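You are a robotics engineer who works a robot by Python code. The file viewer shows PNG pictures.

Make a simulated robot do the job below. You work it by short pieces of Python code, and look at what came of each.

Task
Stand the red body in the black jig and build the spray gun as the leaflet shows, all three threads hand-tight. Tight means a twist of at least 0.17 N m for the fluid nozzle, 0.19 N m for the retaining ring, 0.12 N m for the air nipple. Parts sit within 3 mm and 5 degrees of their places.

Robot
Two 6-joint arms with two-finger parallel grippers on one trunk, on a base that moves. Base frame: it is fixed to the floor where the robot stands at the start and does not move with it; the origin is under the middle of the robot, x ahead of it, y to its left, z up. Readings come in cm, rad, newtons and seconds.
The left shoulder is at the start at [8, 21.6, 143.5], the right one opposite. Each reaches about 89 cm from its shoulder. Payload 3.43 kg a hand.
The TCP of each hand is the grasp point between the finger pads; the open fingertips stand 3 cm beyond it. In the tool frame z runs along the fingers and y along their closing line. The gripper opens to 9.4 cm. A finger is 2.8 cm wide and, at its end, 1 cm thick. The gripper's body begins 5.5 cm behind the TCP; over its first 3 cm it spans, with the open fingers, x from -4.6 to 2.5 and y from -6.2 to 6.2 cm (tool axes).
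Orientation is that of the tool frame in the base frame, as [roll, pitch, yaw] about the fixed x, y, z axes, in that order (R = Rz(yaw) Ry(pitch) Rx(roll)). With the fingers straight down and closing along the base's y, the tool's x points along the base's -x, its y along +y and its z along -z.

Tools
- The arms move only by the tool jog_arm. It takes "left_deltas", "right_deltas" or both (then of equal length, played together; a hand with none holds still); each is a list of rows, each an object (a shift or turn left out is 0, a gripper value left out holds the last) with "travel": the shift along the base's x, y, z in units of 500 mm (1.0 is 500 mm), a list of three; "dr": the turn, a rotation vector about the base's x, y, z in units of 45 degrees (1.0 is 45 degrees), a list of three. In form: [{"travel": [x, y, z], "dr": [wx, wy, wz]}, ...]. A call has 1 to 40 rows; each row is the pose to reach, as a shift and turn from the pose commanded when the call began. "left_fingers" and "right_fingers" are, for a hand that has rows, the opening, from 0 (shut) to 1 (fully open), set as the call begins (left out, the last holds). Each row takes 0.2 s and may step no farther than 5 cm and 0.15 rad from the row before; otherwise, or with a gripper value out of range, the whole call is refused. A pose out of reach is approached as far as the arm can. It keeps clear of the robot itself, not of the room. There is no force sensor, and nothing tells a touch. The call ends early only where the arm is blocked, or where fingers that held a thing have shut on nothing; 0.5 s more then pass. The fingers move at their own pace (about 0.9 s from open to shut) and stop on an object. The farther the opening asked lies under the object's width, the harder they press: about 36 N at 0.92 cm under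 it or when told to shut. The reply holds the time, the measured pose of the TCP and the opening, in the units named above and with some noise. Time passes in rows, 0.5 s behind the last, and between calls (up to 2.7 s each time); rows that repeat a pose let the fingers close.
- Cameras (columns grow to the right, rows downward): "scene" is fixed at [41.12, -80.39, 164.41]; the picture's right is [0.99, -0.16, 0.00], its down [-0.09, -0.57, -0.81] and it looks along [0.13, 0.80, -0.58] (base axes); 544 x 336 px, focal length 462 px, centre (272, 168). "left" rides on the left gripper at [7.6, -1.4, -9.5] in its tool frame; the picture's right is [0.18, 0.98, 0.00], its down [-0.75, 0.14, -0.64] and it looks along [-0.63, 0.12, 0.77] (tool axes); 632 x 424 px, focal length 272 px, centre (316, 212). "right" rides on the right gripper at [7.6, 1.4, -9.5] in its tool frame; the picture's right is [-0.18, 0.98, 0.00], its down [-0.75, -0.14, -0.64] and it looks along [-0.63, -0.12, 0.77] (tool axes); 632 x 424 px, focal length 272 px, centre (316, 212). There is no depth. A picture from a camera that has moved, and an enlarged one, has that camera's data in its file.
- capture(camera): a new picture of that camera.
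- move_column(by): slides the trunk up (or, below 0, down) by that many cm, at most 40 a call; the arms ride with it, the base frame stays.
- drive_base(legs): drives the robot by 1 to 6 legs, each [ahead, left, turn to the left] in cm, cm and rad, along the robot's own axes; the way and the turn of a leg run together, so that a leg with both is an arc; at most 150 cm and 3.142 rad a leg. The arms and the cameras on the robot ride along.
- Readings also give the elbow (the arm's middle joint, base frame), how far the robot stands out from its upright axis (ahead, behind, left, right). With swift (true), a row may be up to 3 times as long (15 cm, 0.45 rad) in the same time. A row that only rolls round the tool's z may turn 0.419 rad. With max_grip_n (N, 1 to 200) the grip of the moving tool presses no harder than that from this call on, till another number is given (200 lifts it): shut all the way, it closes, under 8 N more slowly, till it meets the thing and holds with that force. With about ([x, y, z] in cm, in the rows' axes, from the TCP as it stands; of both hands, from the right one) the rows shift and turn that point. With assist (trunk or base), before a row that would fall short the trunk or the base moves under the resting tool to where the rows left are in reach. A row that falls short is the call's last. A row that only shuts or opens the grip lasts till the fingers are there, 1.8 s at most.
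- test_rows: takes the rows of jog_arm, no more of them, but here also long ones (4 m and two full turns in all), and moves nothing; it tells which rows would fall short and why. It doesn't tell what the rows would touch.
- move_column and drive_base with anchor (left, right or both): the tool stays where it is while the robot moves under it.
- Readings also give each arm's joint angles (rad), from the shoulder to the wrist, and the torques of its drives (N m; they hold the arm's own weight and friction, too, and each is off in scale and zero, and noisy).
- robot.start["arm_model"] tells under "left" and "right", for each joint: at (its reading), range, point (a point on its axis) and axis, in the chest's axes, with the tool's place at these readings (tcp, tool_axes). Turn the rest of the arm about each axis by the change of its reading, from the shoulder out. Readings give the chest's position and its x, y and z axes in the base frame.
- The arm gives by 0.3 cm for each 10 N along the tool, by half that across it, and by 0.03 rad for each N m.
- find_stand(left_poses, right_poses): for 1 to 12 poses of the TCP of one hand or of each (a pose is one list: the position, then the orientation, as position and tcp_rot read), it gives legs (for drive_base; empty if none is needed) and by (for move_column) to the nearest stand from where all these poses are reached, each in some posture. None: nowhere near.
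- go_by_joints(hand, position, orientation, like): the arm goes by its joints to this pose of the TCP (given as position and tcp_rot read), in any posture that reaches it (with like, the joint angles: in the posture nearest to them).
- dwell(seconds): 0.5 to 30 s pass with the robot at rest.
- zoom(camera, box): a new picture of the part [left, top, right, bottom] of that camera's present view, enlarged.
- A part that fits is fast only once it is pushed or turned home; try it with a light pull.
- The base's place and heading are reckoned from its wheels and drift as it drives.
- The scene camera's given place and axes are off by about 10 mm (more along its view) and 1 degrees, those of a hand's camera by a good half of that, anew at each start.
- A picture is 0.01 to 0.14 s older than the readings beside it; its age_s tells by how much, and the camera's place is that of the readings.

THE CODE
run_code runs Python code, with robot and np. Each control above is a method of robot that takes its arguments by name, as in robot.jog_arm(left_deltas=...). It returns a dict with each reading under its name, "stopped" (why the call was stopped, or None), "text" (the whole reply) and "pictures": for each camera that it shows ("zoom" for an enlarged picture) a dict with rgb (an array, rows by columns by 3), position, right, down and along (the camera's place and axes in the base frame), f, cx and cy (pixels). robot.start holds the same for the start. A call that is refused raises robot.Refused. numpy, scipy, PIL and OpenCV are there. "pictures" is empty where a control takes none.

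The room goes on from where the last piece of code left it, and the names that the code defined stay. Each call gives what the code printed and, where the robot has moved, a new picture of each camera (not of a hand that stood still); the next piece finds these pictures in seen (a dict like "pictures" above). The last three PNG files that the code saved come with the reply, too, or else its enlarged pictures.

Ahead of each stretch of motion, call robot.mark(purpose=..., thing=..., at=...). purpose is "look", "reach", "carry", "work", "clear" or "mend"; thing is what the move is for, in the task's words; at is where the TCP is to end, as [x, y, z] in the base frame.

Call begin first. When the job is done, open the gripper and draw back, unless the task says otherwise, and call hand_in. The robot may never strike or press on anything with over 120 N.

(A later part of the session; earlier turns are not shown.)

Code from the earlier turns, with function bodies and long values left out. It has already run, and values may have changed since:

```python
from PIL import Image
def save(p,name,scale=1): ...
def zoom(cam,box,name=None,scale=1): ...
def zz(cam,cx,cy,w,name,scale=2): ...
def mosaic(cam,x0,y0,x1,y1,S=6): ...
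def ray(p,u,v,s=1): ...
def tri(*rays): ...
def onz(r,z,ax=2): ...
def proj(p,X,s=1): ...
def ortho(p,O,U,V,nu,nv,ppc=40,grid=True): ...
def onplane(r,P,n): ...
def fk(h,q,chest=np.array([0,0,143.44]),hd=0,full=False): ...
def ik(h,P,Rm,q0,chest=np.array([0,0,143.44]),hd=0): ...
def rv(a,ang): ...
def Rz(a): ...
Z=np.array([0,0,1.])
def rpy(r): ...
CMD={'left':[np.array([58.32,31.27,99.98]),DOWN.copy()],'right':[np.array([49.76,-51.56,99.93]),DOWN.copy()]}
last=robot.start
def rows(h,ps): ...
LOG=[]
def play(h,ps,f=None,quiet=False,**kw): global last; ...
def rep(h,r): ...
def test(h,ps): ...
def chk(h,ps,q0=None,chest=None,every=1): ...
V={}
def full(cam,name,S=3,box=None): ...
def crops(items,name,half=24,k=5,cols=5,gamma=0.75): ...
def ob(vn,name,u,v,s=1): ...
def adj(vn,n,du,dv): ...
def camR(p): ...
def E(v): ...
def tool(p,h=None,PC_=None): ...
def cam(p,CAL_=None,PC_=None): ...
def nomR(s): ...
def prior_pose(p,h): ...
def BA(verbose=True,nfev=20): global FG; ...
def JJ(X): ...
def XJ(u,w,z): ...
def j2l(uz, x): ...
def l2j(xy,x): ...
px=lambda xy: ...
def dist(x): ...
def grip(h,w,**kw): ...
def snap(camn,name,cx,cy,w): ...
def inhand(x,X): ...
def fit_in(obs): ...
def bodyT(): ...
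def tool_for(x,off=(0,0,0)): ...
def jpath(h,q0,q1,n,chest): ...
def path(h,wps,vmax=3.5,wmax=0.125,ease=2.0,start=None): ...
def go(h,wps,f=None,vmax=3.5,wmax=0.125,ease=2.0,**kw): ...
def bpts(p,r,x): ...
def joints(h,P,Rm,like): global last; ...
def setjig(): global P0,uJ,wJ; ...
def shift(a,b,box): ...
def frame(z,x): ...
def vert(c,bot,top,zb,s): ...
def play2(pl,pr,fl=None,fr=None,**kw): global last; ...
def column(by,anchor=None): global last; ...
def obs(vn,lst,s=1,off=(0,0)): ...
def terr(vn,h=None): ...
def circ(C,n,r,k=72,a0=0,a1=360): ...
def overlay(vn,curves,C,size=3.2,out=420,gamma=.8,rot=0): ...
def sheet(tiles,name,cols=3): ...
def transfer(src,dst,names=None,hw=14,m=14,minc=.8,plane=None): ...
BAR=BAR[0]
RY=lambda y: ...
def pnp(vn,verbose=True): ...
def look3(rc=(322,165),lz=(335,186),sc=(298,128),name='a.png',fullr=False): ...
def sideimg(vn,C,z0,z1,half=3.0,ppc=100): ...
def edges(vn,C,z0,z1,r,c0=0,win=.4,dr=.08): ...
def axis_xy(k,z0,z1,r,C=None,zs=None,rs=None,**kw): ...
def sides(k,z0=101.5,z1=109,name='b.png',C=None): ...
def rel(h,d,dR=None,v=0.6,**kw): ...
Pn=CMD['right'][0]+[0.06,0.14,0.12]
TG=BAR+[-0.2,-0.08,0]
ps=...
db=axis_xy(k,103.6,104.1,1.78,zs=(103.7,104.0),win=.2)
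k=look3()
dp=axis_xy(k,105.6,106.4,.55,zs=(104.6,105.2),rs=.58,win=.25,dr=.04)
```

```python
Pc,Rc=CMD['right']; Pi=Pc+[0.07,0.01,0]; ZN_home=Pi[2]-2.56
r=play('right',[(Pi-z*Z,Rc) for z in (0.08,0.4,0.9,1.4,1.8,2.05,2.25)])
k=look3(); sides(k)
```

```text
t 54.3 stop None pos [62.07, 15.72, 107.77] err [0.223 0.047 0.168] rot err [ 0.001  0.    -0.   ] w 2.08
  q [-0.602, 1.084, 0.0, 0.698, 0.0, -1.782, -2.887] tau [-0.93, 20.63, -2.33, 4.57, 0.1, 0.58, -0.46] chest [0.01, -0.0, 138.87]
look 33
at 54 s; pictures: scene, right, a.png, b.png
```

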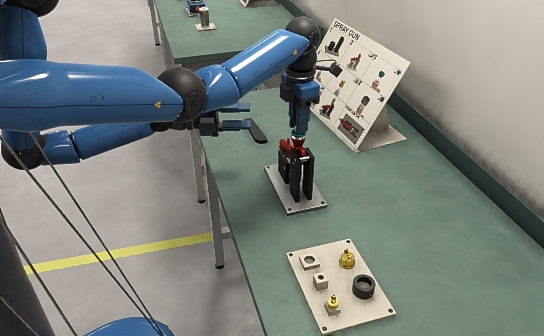

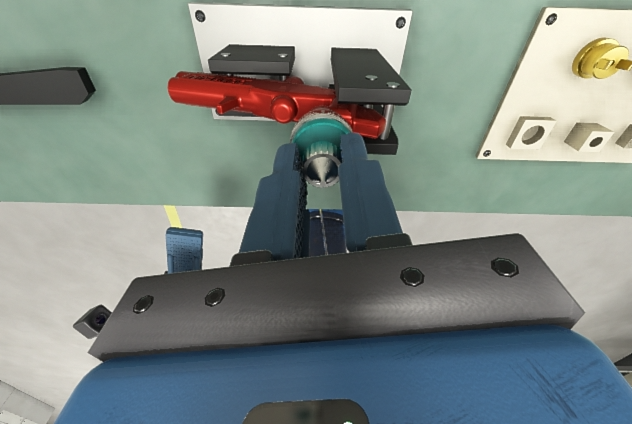

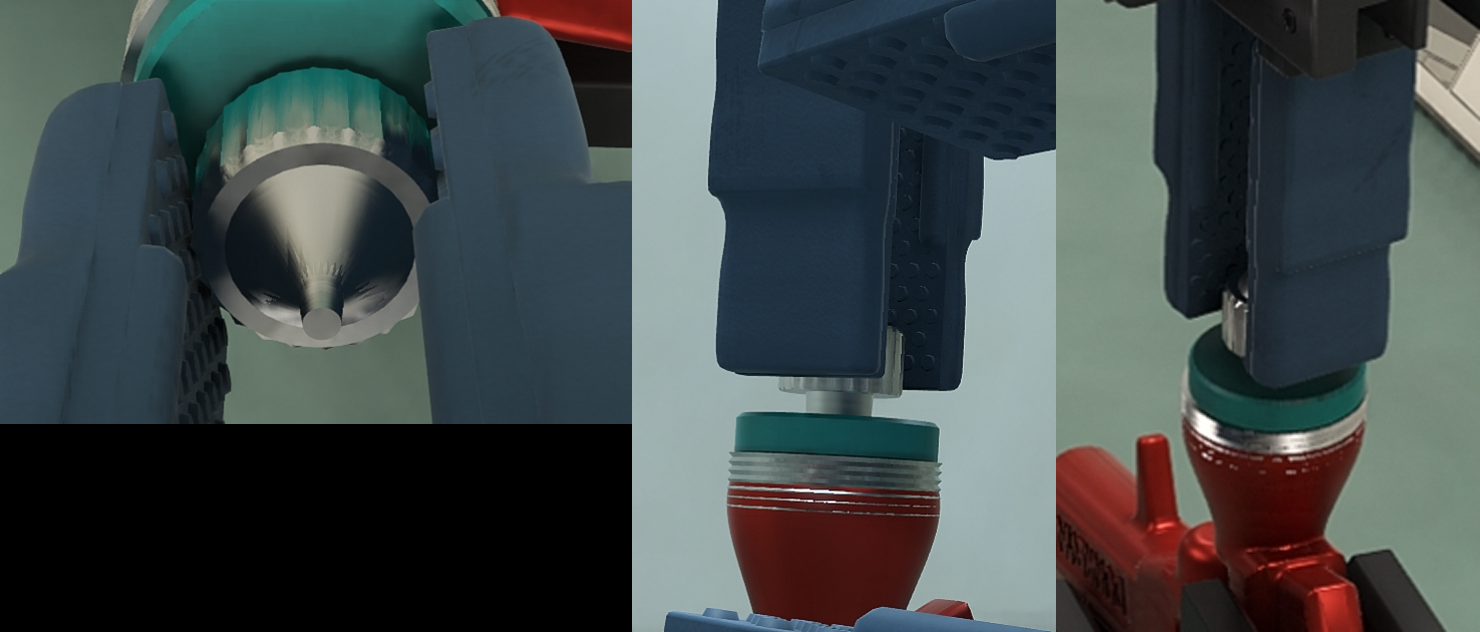

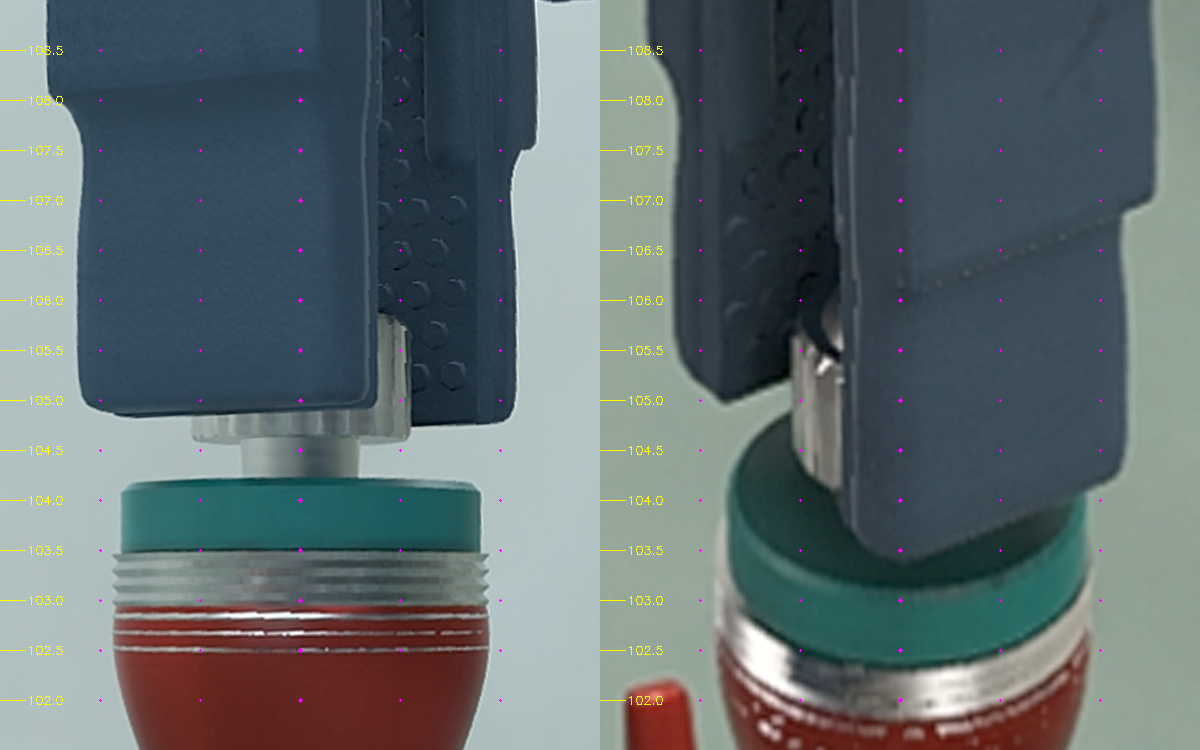

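```python
def intool(vn,u,v,z):
    P,Rm=tool(V[vn]); o,d=ray(cam(vn),u,v); return onz((Rm.T@(o-P),Rm.T@d),z)
print(intool(f'R{k}',322,324,0.90))
def turn(deg,dz,off=(0,0,0),step=23.0,dxy=(0,0),**kw):
    Pc,Rc=CMD['right']; A=Pc+Rc@np.array(off,float); n=int(np.ceil(abs(deg)/step+1-1e-6))
    w=np.ones(n)
    if n>2: w[0]=w[-1]=.5
    s=np.cumsum(w)/w.sum(); ps=[]
    for t in s:
        Rm=Rz(deg*t)@Rc; ps.append((A+np.r_[dxy,dz]*t-Rm@np.array(off,float),Rm))
    try: return play('right',ps,**kw)
    except robot.Refused as e:
        print('refused',e); return play('right',ps,swift=True,**kw)
robot.mark(purpose='work',thing='fluid nozzle',at=[float(Pi[0]),float(Pi[1]),float(ZN_home)])
r=turn(-330,-0.26,off=(-0.02,0,0),dxy=(-0.03,0))
k=look3(); sides(k)
```

```text
[0.039 0.002 0.9  ]
t 57.9 stop None pos [61.85, 15.52, 107.59] err [ 0.039 -0.161  0.248] rot err [ 0.001 -0.004 -0.002] w 2.08
  q [-0.604, 1.073, 0.0, 0.714, -0.002, -1.784, 2.873] tau [-1.94, 18.94, -2.41, 3.87, 0.14, 0.07, -0.37] chest [-0.07, -0.09, 138.9]
look 34
at 58 s; pictures: scene, right, a.png, b.png
```

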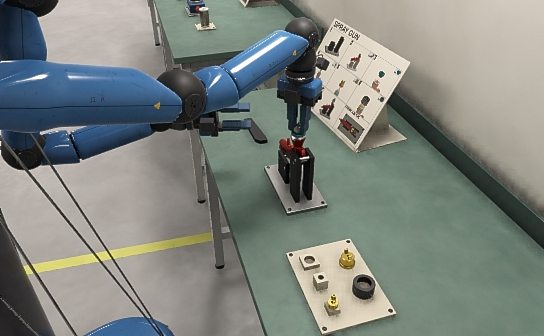

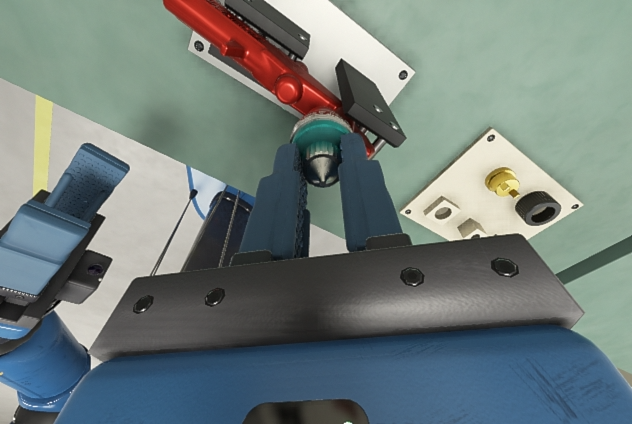

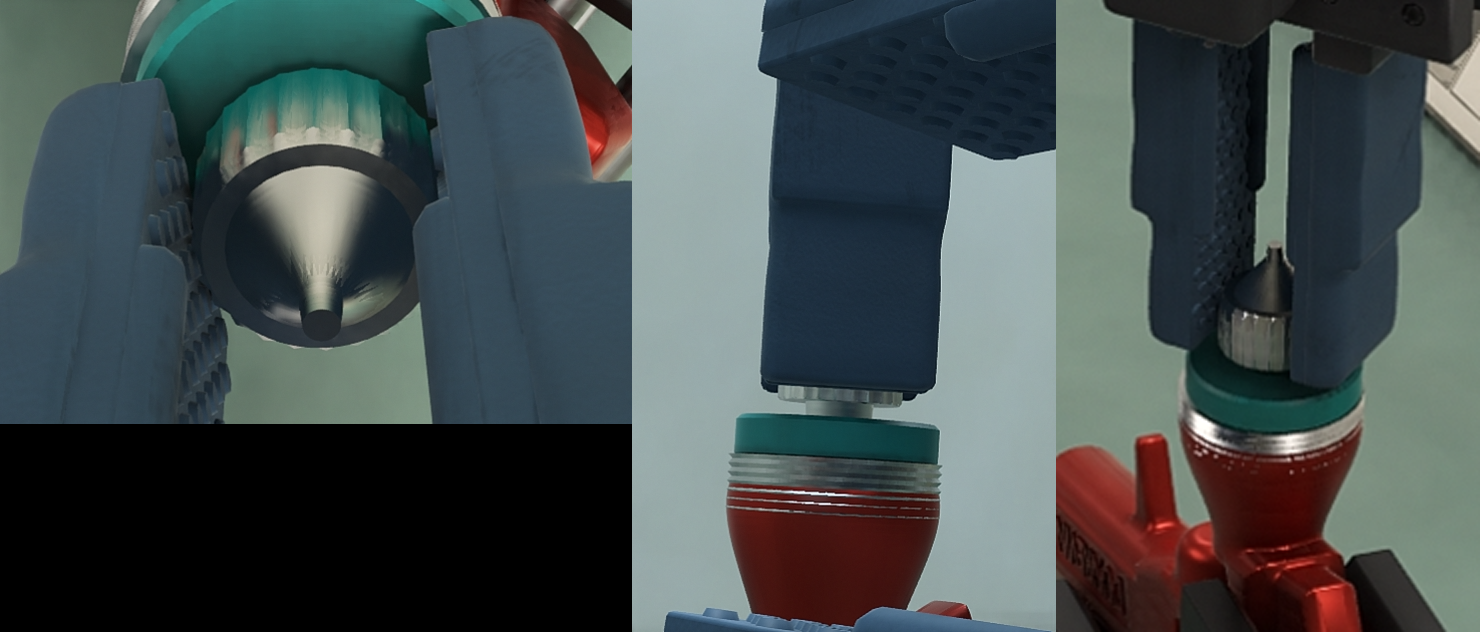

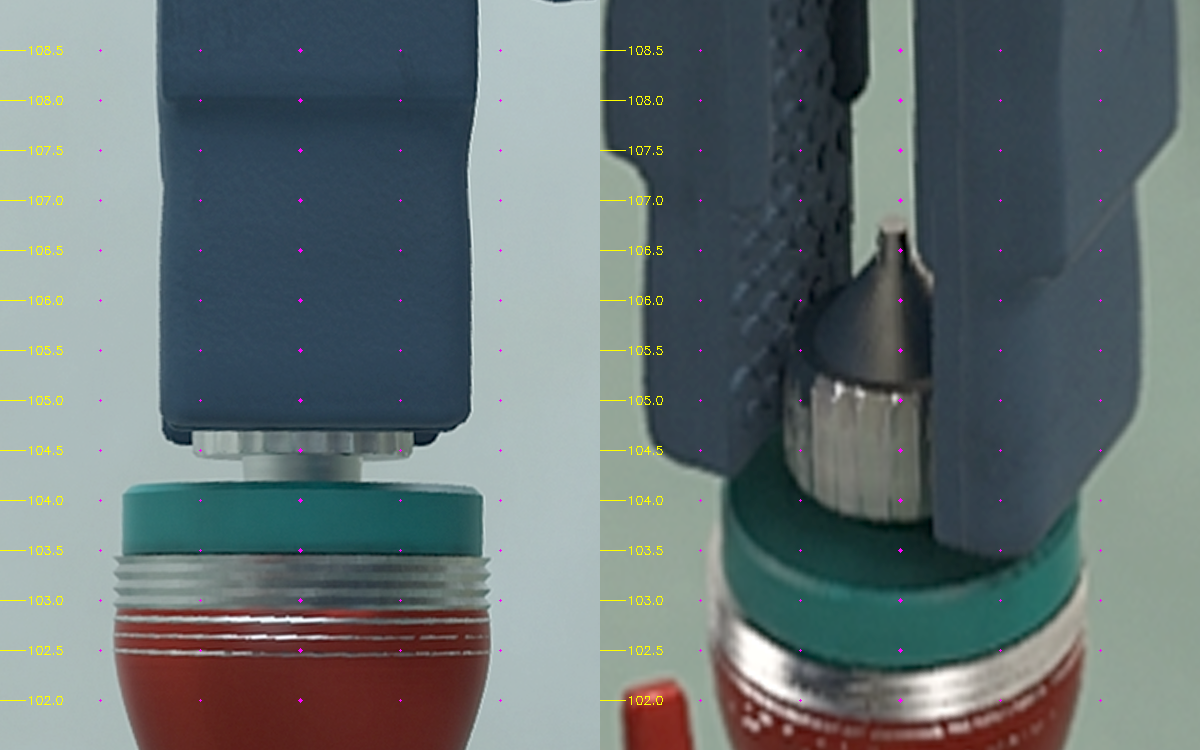

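```python
Pc,Rc=CMD['right']
play('right',[(Pc+[0.04,0.02,0.2],Rc)],f=3.1)
turn(335,0)
k=look3(name='c.png'); print(intool(f'R{k}',322,324,0.90))
grip('right',0,max_grip_n=20)
r=turn(-335,-0.19,off=(0.0,0,0))
k=look3(); sides(k)
```

```text
t 58.7 stop None pos [61.89, 15.53, 107.53] err [ 0.039 -0.171 -0.012] rot err [ 0.002  0.004 -0.005] w 3.09
  q [-0.602, 1.082, 0.0, 0.695, 0.003, -1.778, 2.875] tau [-1.35, 22.62, -2.32, 5.34, 0.1, 0.33, -0.44] chest [-0.05, -0.08, 138.9]
t 62.4 stop None pos [61.98, 15.72, 107.71] err [0.129 0.019 0.168] rot err [ 0.001  0.002 -0.001] w 3.09
  q [-0.604, 1.087, 0.0, 0.688, 0.002, -1.777, -2.974] tau [-1.27, 22.3, -2.27, 5.12, 0.07, 0.31, -0.44] chest [-0.04, -0.08, 138.9]
look 35
[0.039 0.002 0.9  ]
t 63.5 stop None pos [62.01, 15.71, 107.68] err [0.159 0.009 0.138] rot err [-0.001  0.002 -0.   ] w 2.08
  q [-0.604, 1.089, 0.0, 0.682, 0.0, -1.773, -2.976] tau [-1.09, 21.9, -2.32, 5.12, 0.21, 0.47, -0.44] chest [-0.03, -0.09, 138.9]
t 67.1 stop None pos [62.0, 15.65, 107.58] err [ 0.149 -0.051  0.228] rot err [ 0.001 -0.003 -0.002] w 2.08
  q [-0.604, 1.08, 0.0, 0.695, 0.0, -1.773, 2.875] tau [-2.21, 20.83, -2.22, 4.73, 0.71, -0.16, -0.37] chest [-0.02, -0.1, 138.9]
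look 36
at 67 s; pictures: scene, c.png, a.png, b.png
```

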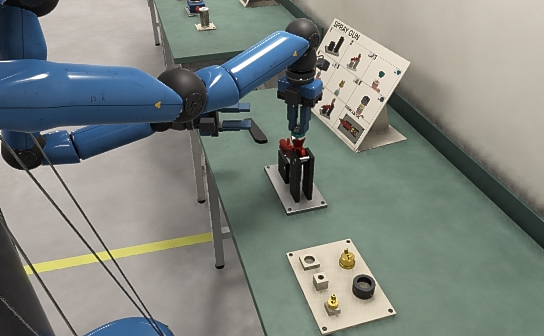

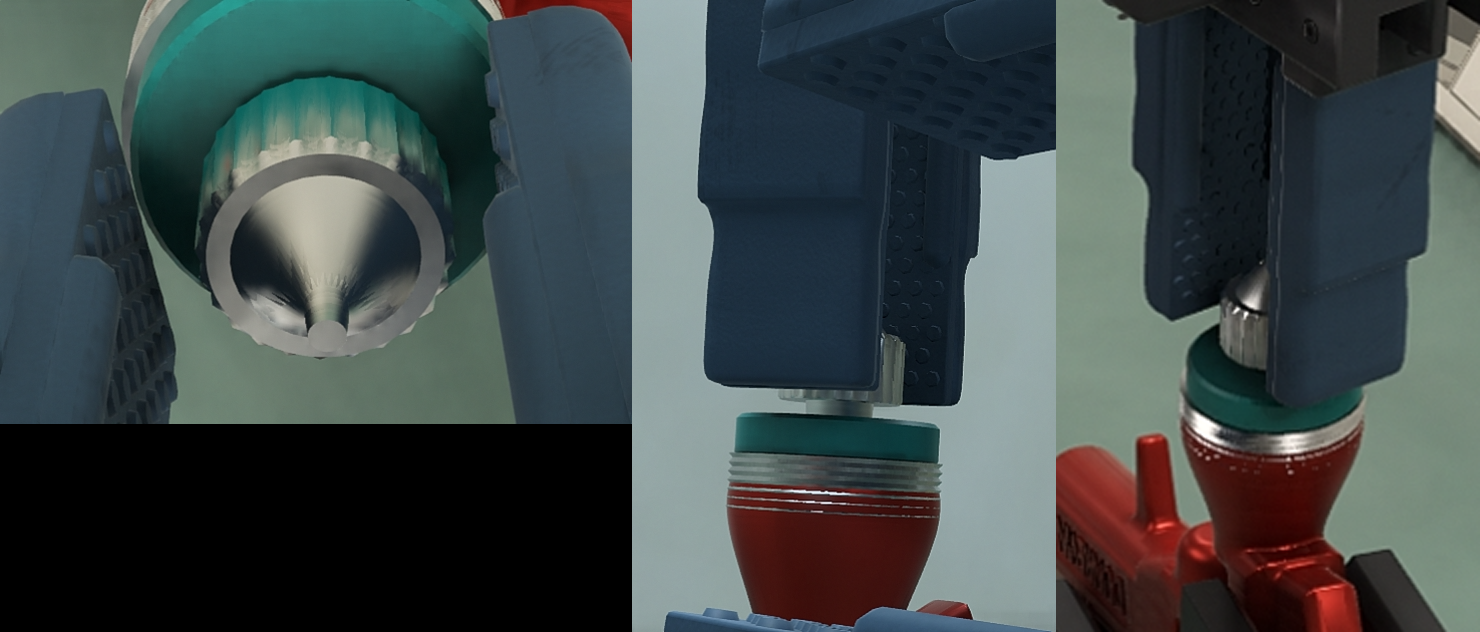

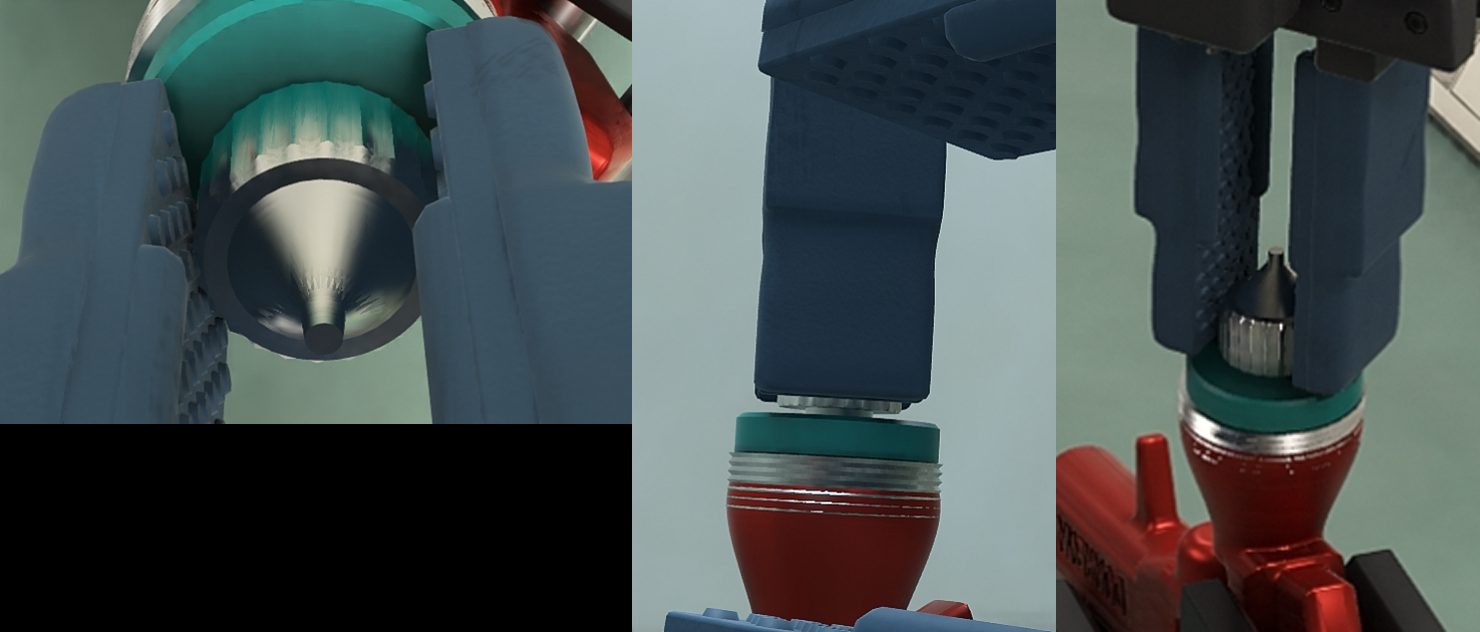

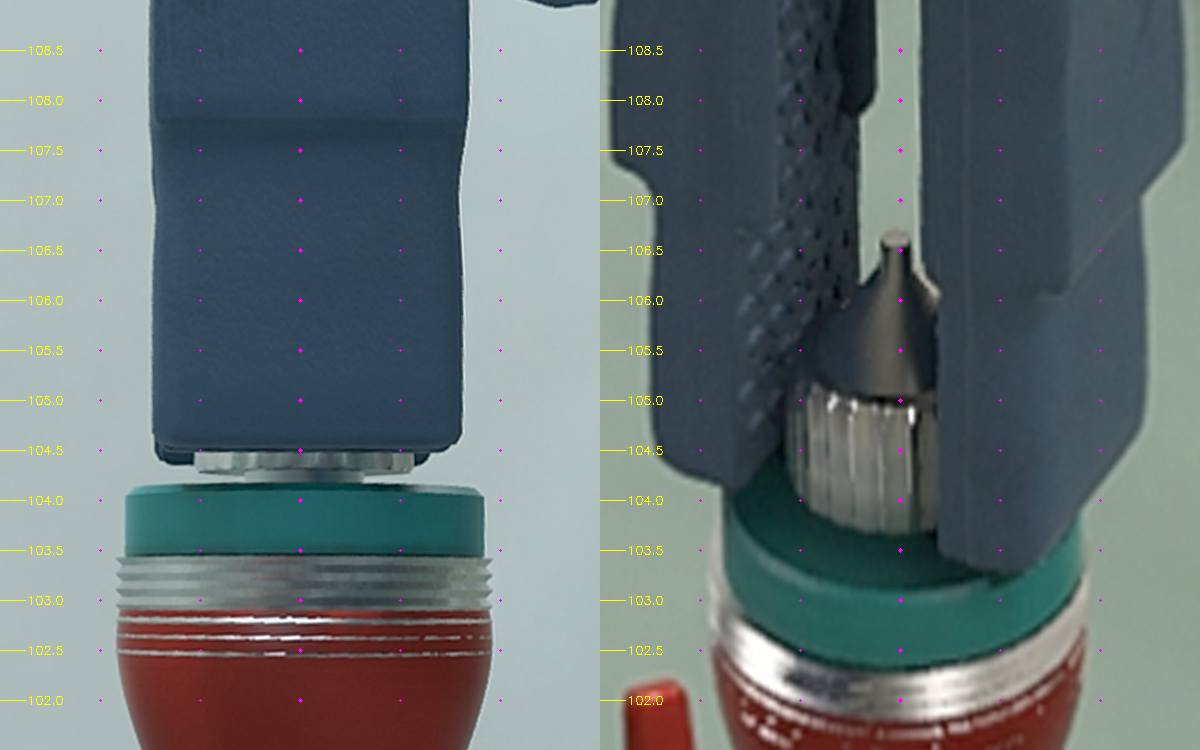

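```python
Pc,Rc=CMD['right']
play('right',[(Pc+[-0.05,-0.02,0.16],Rc)],f=3.1)
turn(335,0)
k=look3(name='c.png')
grip('right',0,max_grip_n=20)
r=turn(-300,-0.15)
k=look3(); sides(k)
```

```text
t 67.8 stop None pos [61.88, 15.63, 107.66] err [ 0.079 -0.051  0.148] rot err [ 0.001 -0.003 -0.002] w 3.08
  q [-0.604, 1.075, 0.0, 0.71, 0.0, -1.782, 2.876] tau [-1.37, 22.52, -2.29, 5.15, 0.1, 0.37, -0.4] chest [-0.09, -0.09, 138.9]
t 71.4 stop None pos [61.97, 15.75, 107.61] err [0.169 0.069 0.098] rot err [-0.003  0.002  0.002] w 3.08
  q [-0.604, 1.087, 0.0, 0.686, -0.002, -1.777, -2.976] tau [-1.43, 22.18, -2.39, 5.55, 0.08, 0.26, -0.36] chest [-0.04, -0.07, 138.9]
look 37
t 72.7 stop None pos [62.08, 15.76, 107.59] err [0.279 0.079 0.078] rot err [-0.003  0.002  0.002] w 2.07
  q [-0.604, 1.087, 0.0, 0.686, 0.0, -1.777, -2.976] tau [-1.37, 22.19, -2.31, 4.83, 0.03, 0.37, -0.39] chest [-0.06, -0.08, 138.9]
t 76.1 stop None pos [62.02, 15.66, 107.48] err [ 0.219 -0.021  0.118] rot err [-0.001 -0.001 -0.002] w 2.09
  q [-0.604, 1.075, 0.0, 0.705, -0.003, -1.78, 2.264] tau [-2.56, 21.27, -2.22, 4.38, 0.34, 0.07, -0.37] chest [0.16, -0.01, 138.83]
look 38
at 76 s; pictures: scene, right, c.png, a.png, b.png
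```

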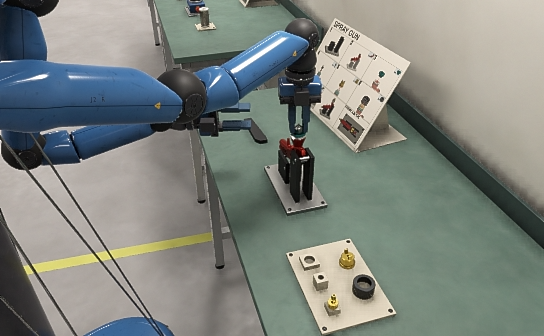

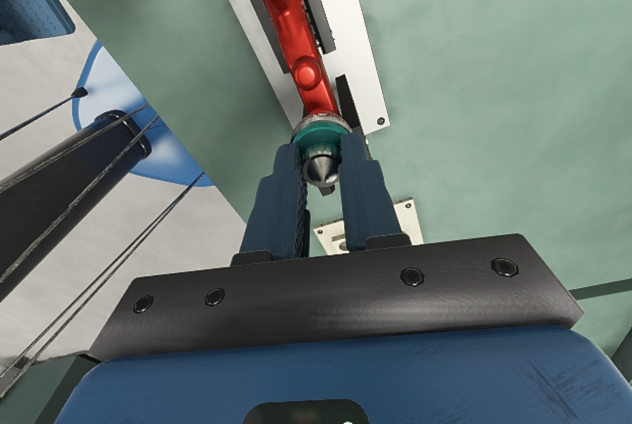

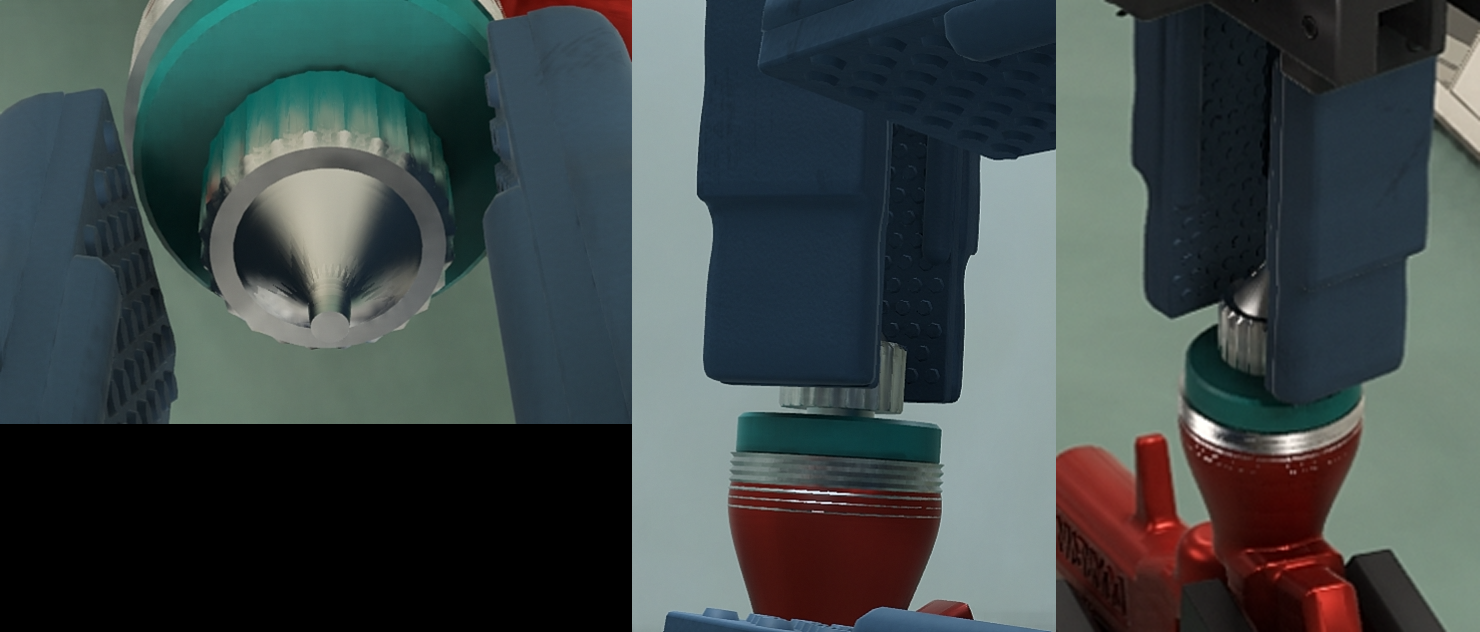

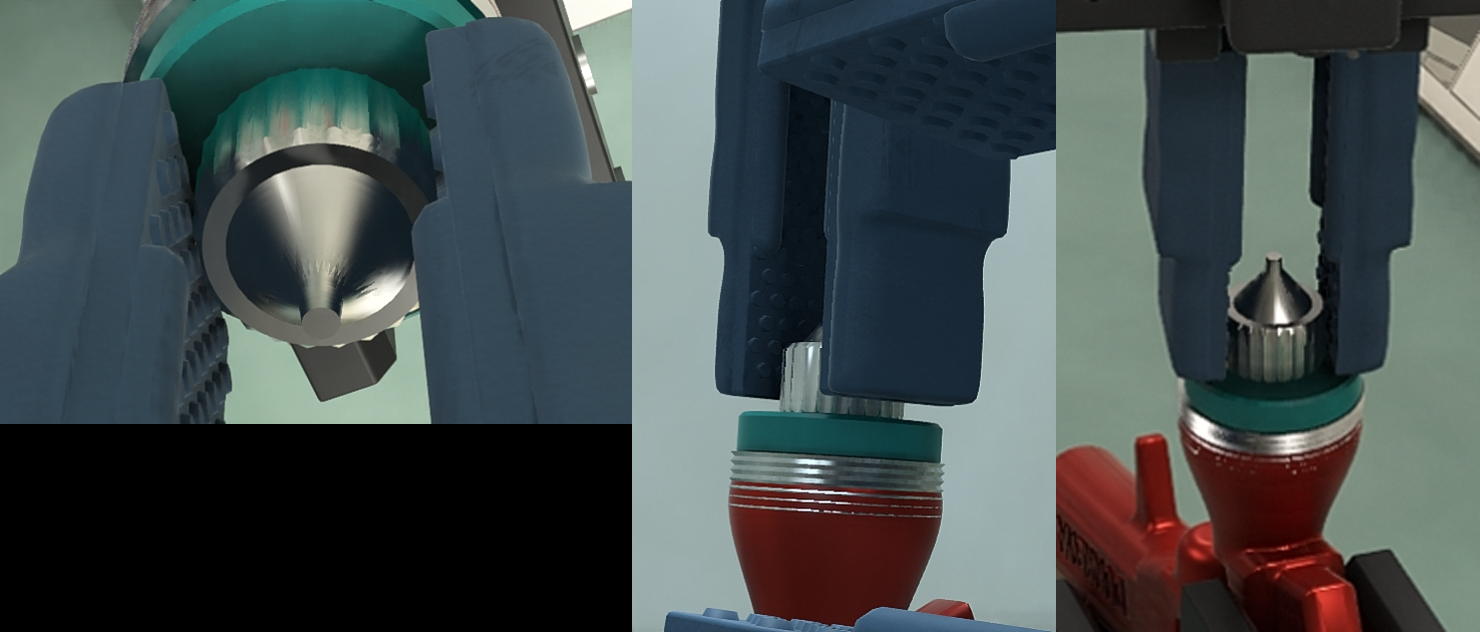

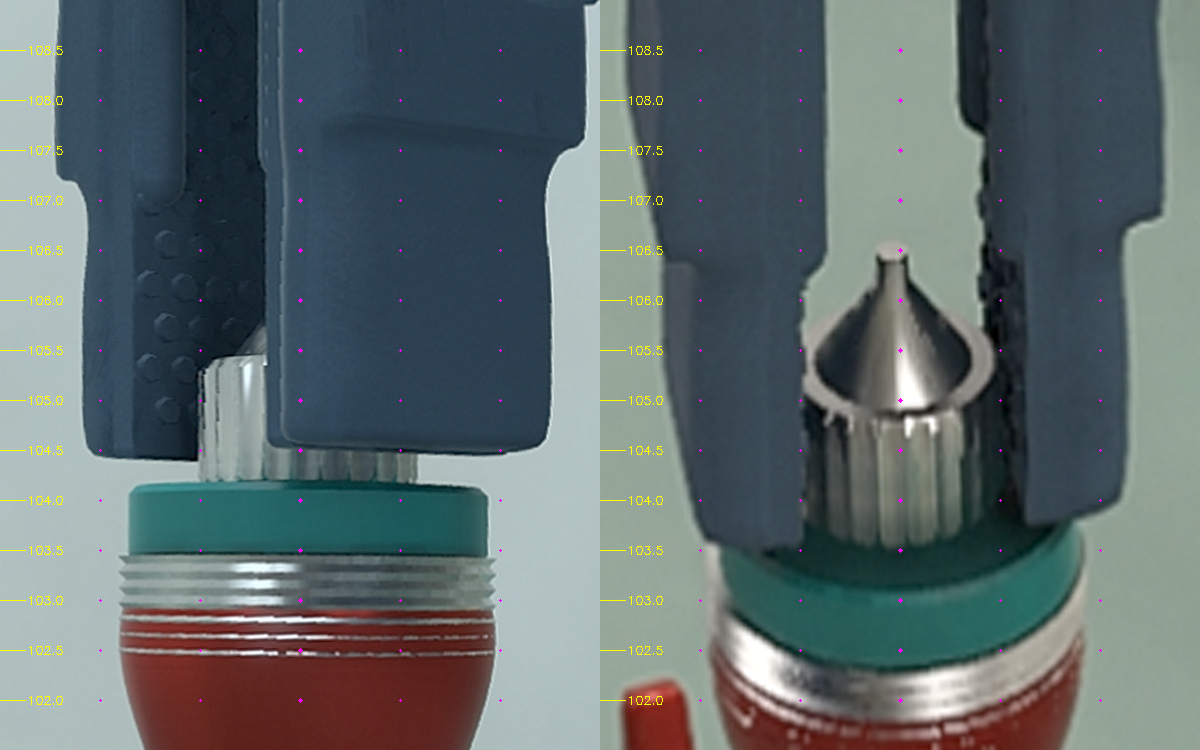

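```python
for i in range(2):
    r=turn(-20,0)
    k=look3(name='ac'[i]+'.png')
    if r['right_joint torques'][6]>-0.39+0.3: break
```

```text
t 77.0 stop None pos [62.02, 15.66, 107.47] err [ 0.219 -0.021  0.108] rot err [ 0.     0.001 -0.002] w 2.09
  q [-0.604, 1.077, 0.0, 0.702, 0.0, -1.778, 2.613] tau [-2.46, 20.94, -2.14, 4.75, 0.66, -0.06, -0.48] chest [0.14, 0.01, 138.83]
look 39
t 77.7 stop None pos [61.98, 15.66, 107.46] err [ 0.179 -0.021  0.098] rot err [ 0.003 -0.004 -0.004] w 2.09
  q [-0.604, 1.07, 0.0, 0.717, 0.0, -1.782, 2.962] tau [-2.52, 20.7, -2.18, 5.13, 0.35, 0.02, -0.39] chest [0.16, -0.01, 138.83]
look 40
at 78 s; pictures: scene, right, a.png, c.png
```

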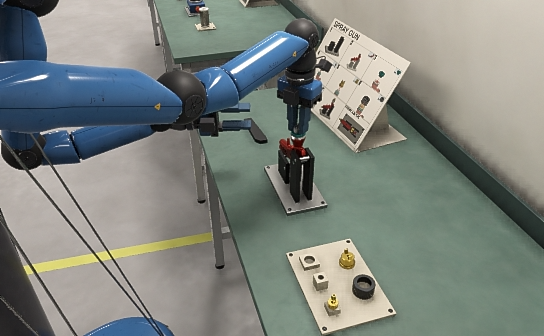

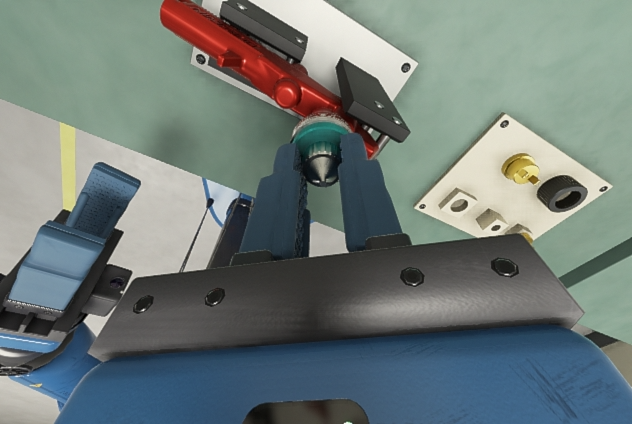

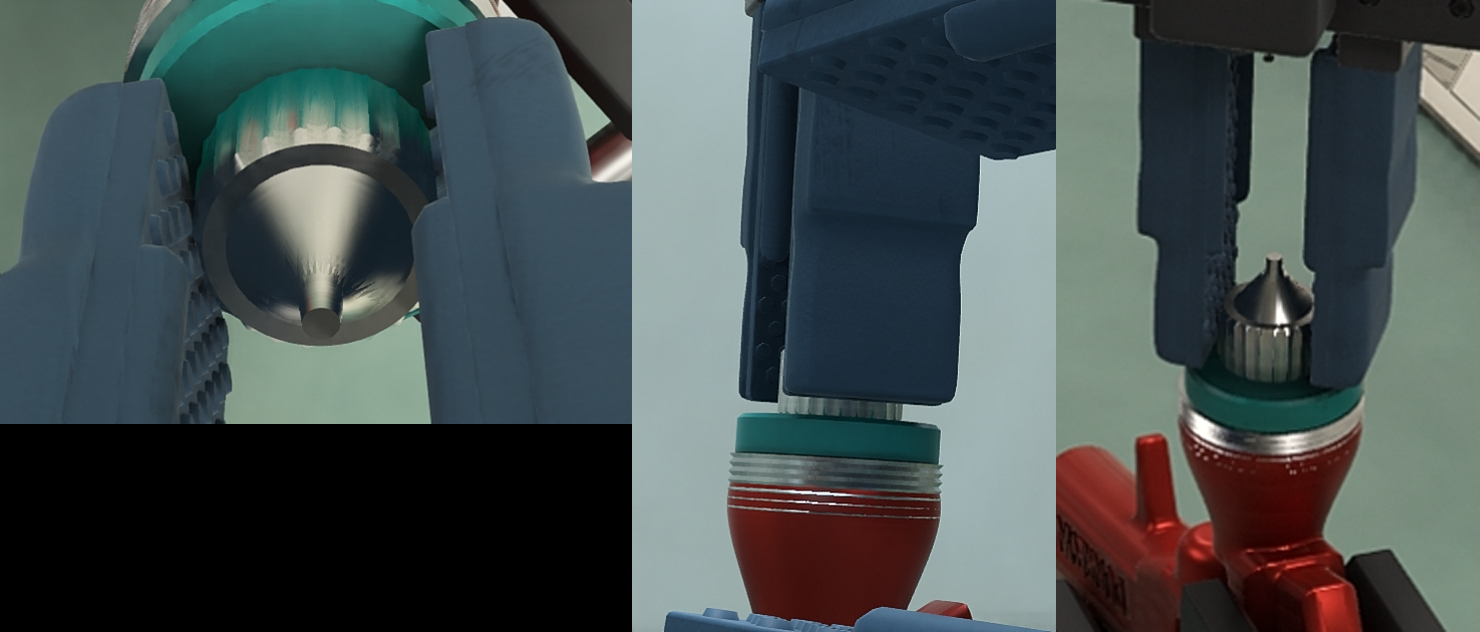

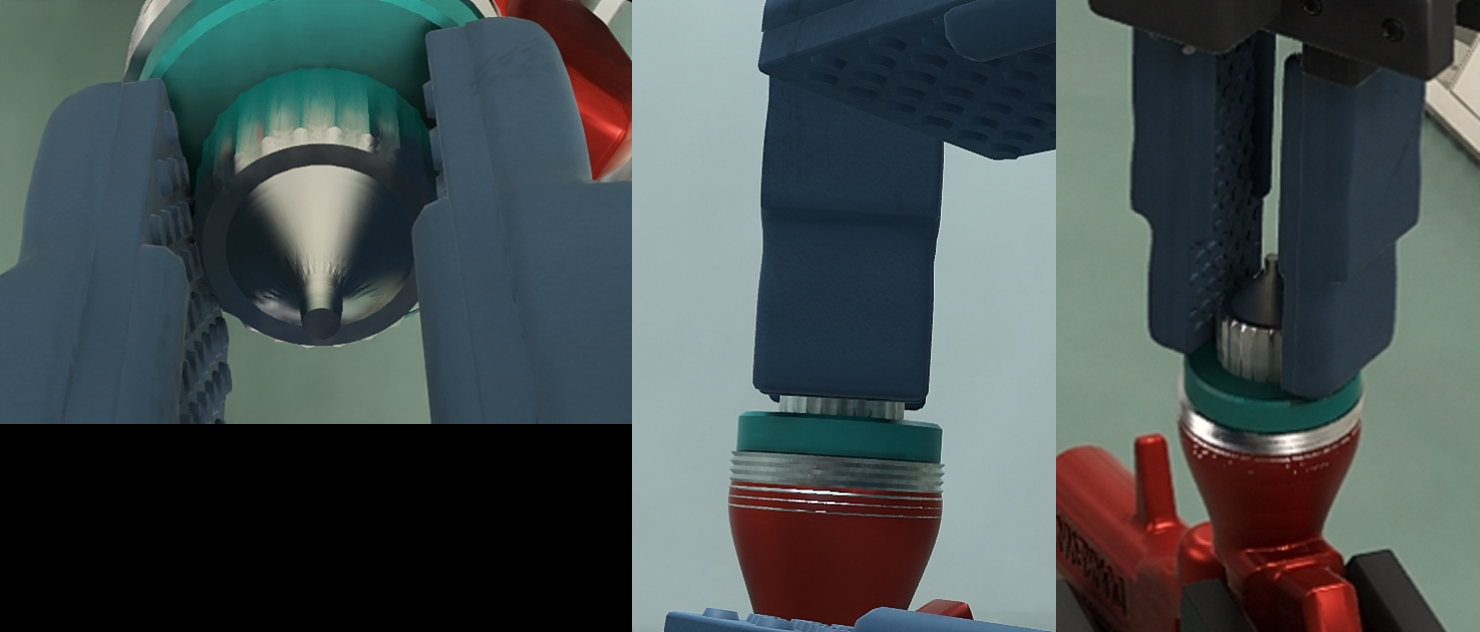

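```python
Pc,Rc=CMD['right']
play('right',[(Pc+[0.02,-0.05,0.03],Rc)],f=3.1)
turn(180,0)
grip('right',0,max_grip_n=20)
k=look3(name='c.png'); ks=[k]
for i in range(4):
    r=turn(-44,-0.01)
    k=look3(); ks.append(k)
    if abs(r['right_joint torques'][6]+0.39)>0.11: break
Image.fromarray(np.vstack([V[f'R{k}']['rgb'][40:220,150:490] for k in ks])).resize((680,360*len(ks))).save('b.png')
```

```text
t 78.4 stop None pos [61.79, 15.73, 107.48] err [-0.031  0.099  0.088] rot err [ 0.002 -0.005 -0.002] w 3.1
  q [-0.606, 1.066, 0.0, 0.723, 0.0, -1.784, 2.962] tau [-0.99, 22.46, -2.36, 5.19, 0.11, 0.35, -0.41] chest [0.11, 0.03, 138.83]
t 80.5 stop None pos [62.1, 15.66, 107.32] err [ 0.279  0.029 -0.072] rot err [-0.     0.005  0.002] w 3.1
  q [-0.602, 1.084, 0.0, 0.686, 0.002, -1.773, -0.185] tau [-1.37, 22.51, -2.29, 5.17, 0.03, 0.33, -0.39] chest [0.14, 0.02, 138.83]
t 81.9 stop None pos [62.02, 15.66, 107.44] err [0.199 0.029 0.048] rot err [0.    0.003 0.003] w 2.07
  q [-0.602, 1.084, 0.0, 0.689, 0.002, -1.775, -0.187] tau [-0.15, 20.82, -2.36, 5.17, -0.29, -0.13, -0.38] chest [0.08, 0.16, 138.94]
look 41
t 82.9 stop None pos [62.06, 15.65, 107.42] err [0.239 0.019 0.038] rot err [0.001 0.005 0.002] w 2.07
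  q [-0.602, 1.089, 0.0, 0.675, 0.003, -1.77, 0.585] tau [-1.4, 21.63, -2.32, 5.55, 0.08, 0.22, -0.37] chest [0.08, 0.11, 138.94]
look 42
t 83.8 stop None pos [61.96, 15.69, 107.47] err [0.139 0.059 0.098] rot err [ 0.003 -0.007 -0.   ] w 2.13
  q [-0.604, 1.066, 0.0, 0.723, 0.0, -1.782, 1.353] tau [-0.46, 20.52, -2.27, 5.05, -0.26, -0.14, -0.21] chest [0.11, 0.18, 138.94]
look 43
at 84 s; pictures: scene, right, c.png, a.png, b.png
```

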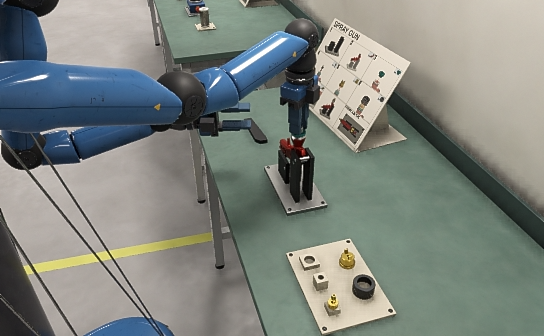

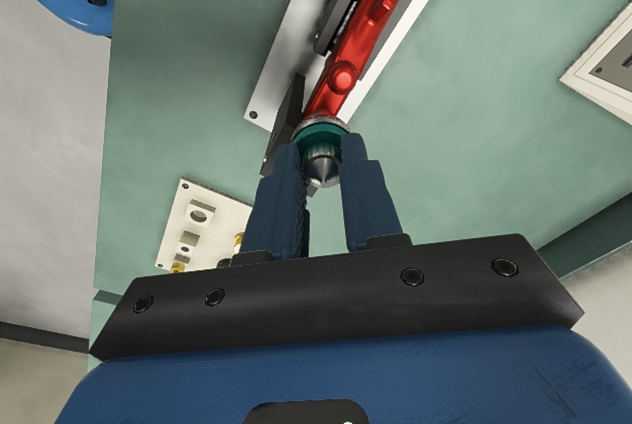

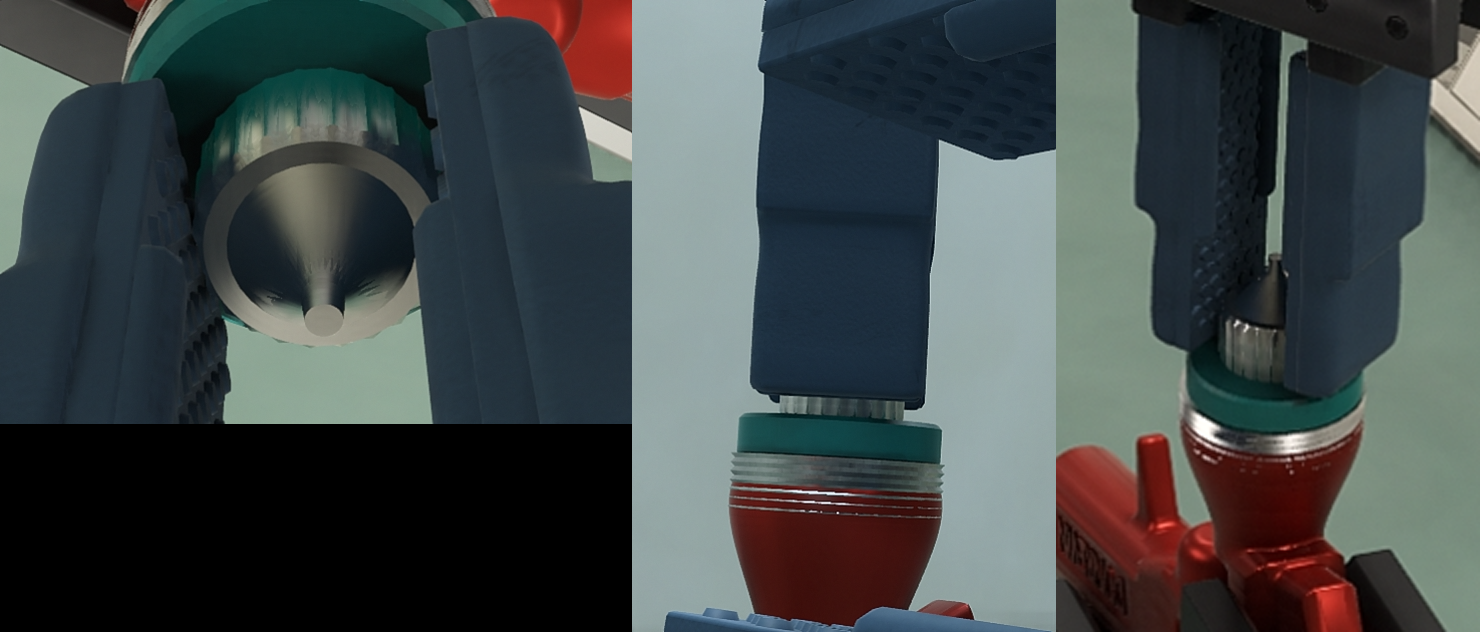

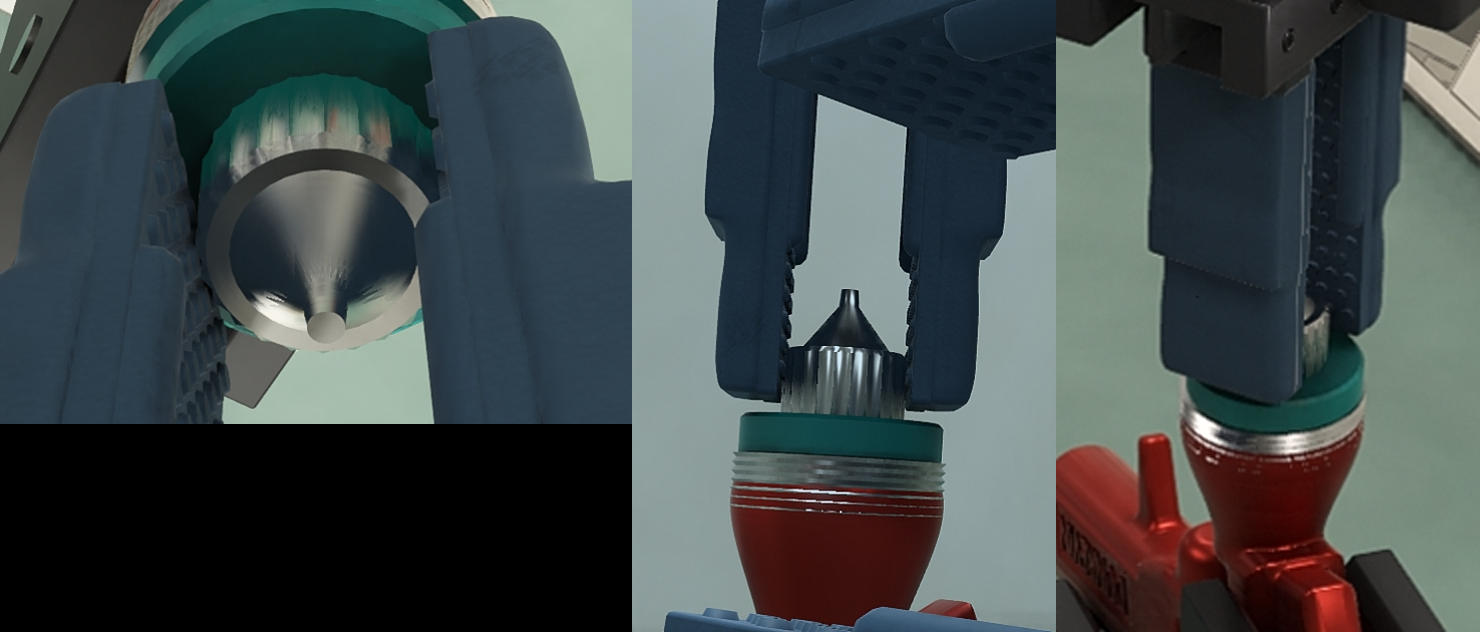

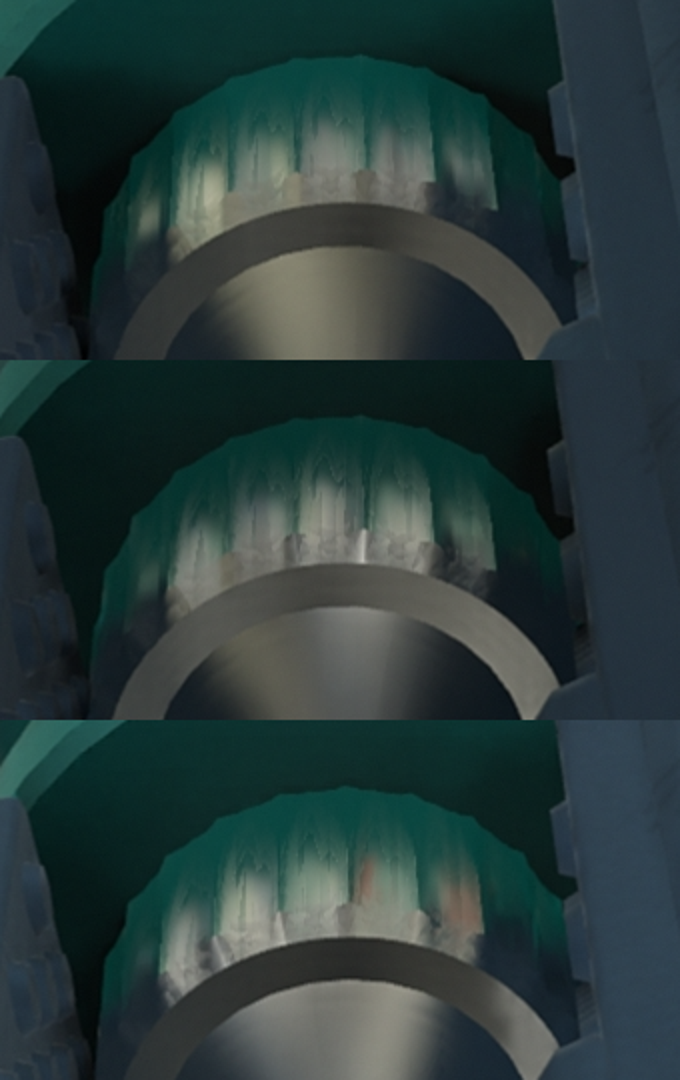

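```python
grip('right',0,max_grip_n=32)
k=look3(); ks=[k]
r=turn(-22,0,step=11)
k=look3(); ks.append(k)
def dwell(s=.5):
    global last
    last=robot.dwell(seconds=s); return last
print([dwell()['right_joint torques'][6] for i in range(1)])
Image.fromarray(np.vstack([V[f'R{k}']['rgb'][40:220,150:490] for k in ks])).resize((680,360*len(ks))).save('b.png')
print(np.round([l[2]['right_joint torques'][6] for l in LOG],2))
```

```text
t 84.7 stop None pos [61.99, 15.71, 107.47] err [0.169 0.079 0.098] rot err [ 0.003 -0.002 -0.002] w 2.07
  q [-0.604, 1.077, 0.0, 0.702, 0.002, -1.777, 1.356] tau [0.15, 20.72, -2.35, 4.5, -0.24, -0.05, -0.37] chest [0.09, 0.15, 138.94]
look 44
t 85.8 stop None pos [61.99, 15.7, 107.46] err [0.169 0.069 0.088] rot err [ 0.006 -0.001  0.006] w 2.07
  q [-0.602, 1.075, 0.0, 0.707, 0.003, -1.777, 1.731] tau [-0.91, 20.76, -2.25, 4.26, -0.02, -0.4, -0.24] chest [0.12, 0.16, 138.94]
look 45
[-0.3]
[-0.39 -0.41 -0.38 -0.4  -0.39 -0.41 -0.37 -0.38 -0.4  -0.4  -0.38 -0.42 -0.37 -0.37 -0.36 -0.41 -0.41 -0.35 -0.38 -0.35 -0.4  -0.4  -0.23 -0.41
 -0.41 -0.41 -0.38 -0.4  -0.35 -0.38 -0.46 -0.37 -0.44 -0.44 -0.44 -0.37 -0.4  -0.36 -0.39 -0.37 -0.48 -0.39 -0.41 -0.39 -0.38 -0.37 -0.21 -0.37
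 -0.24]
at 86 s; pictures: scene, right, a.png, b.png
```

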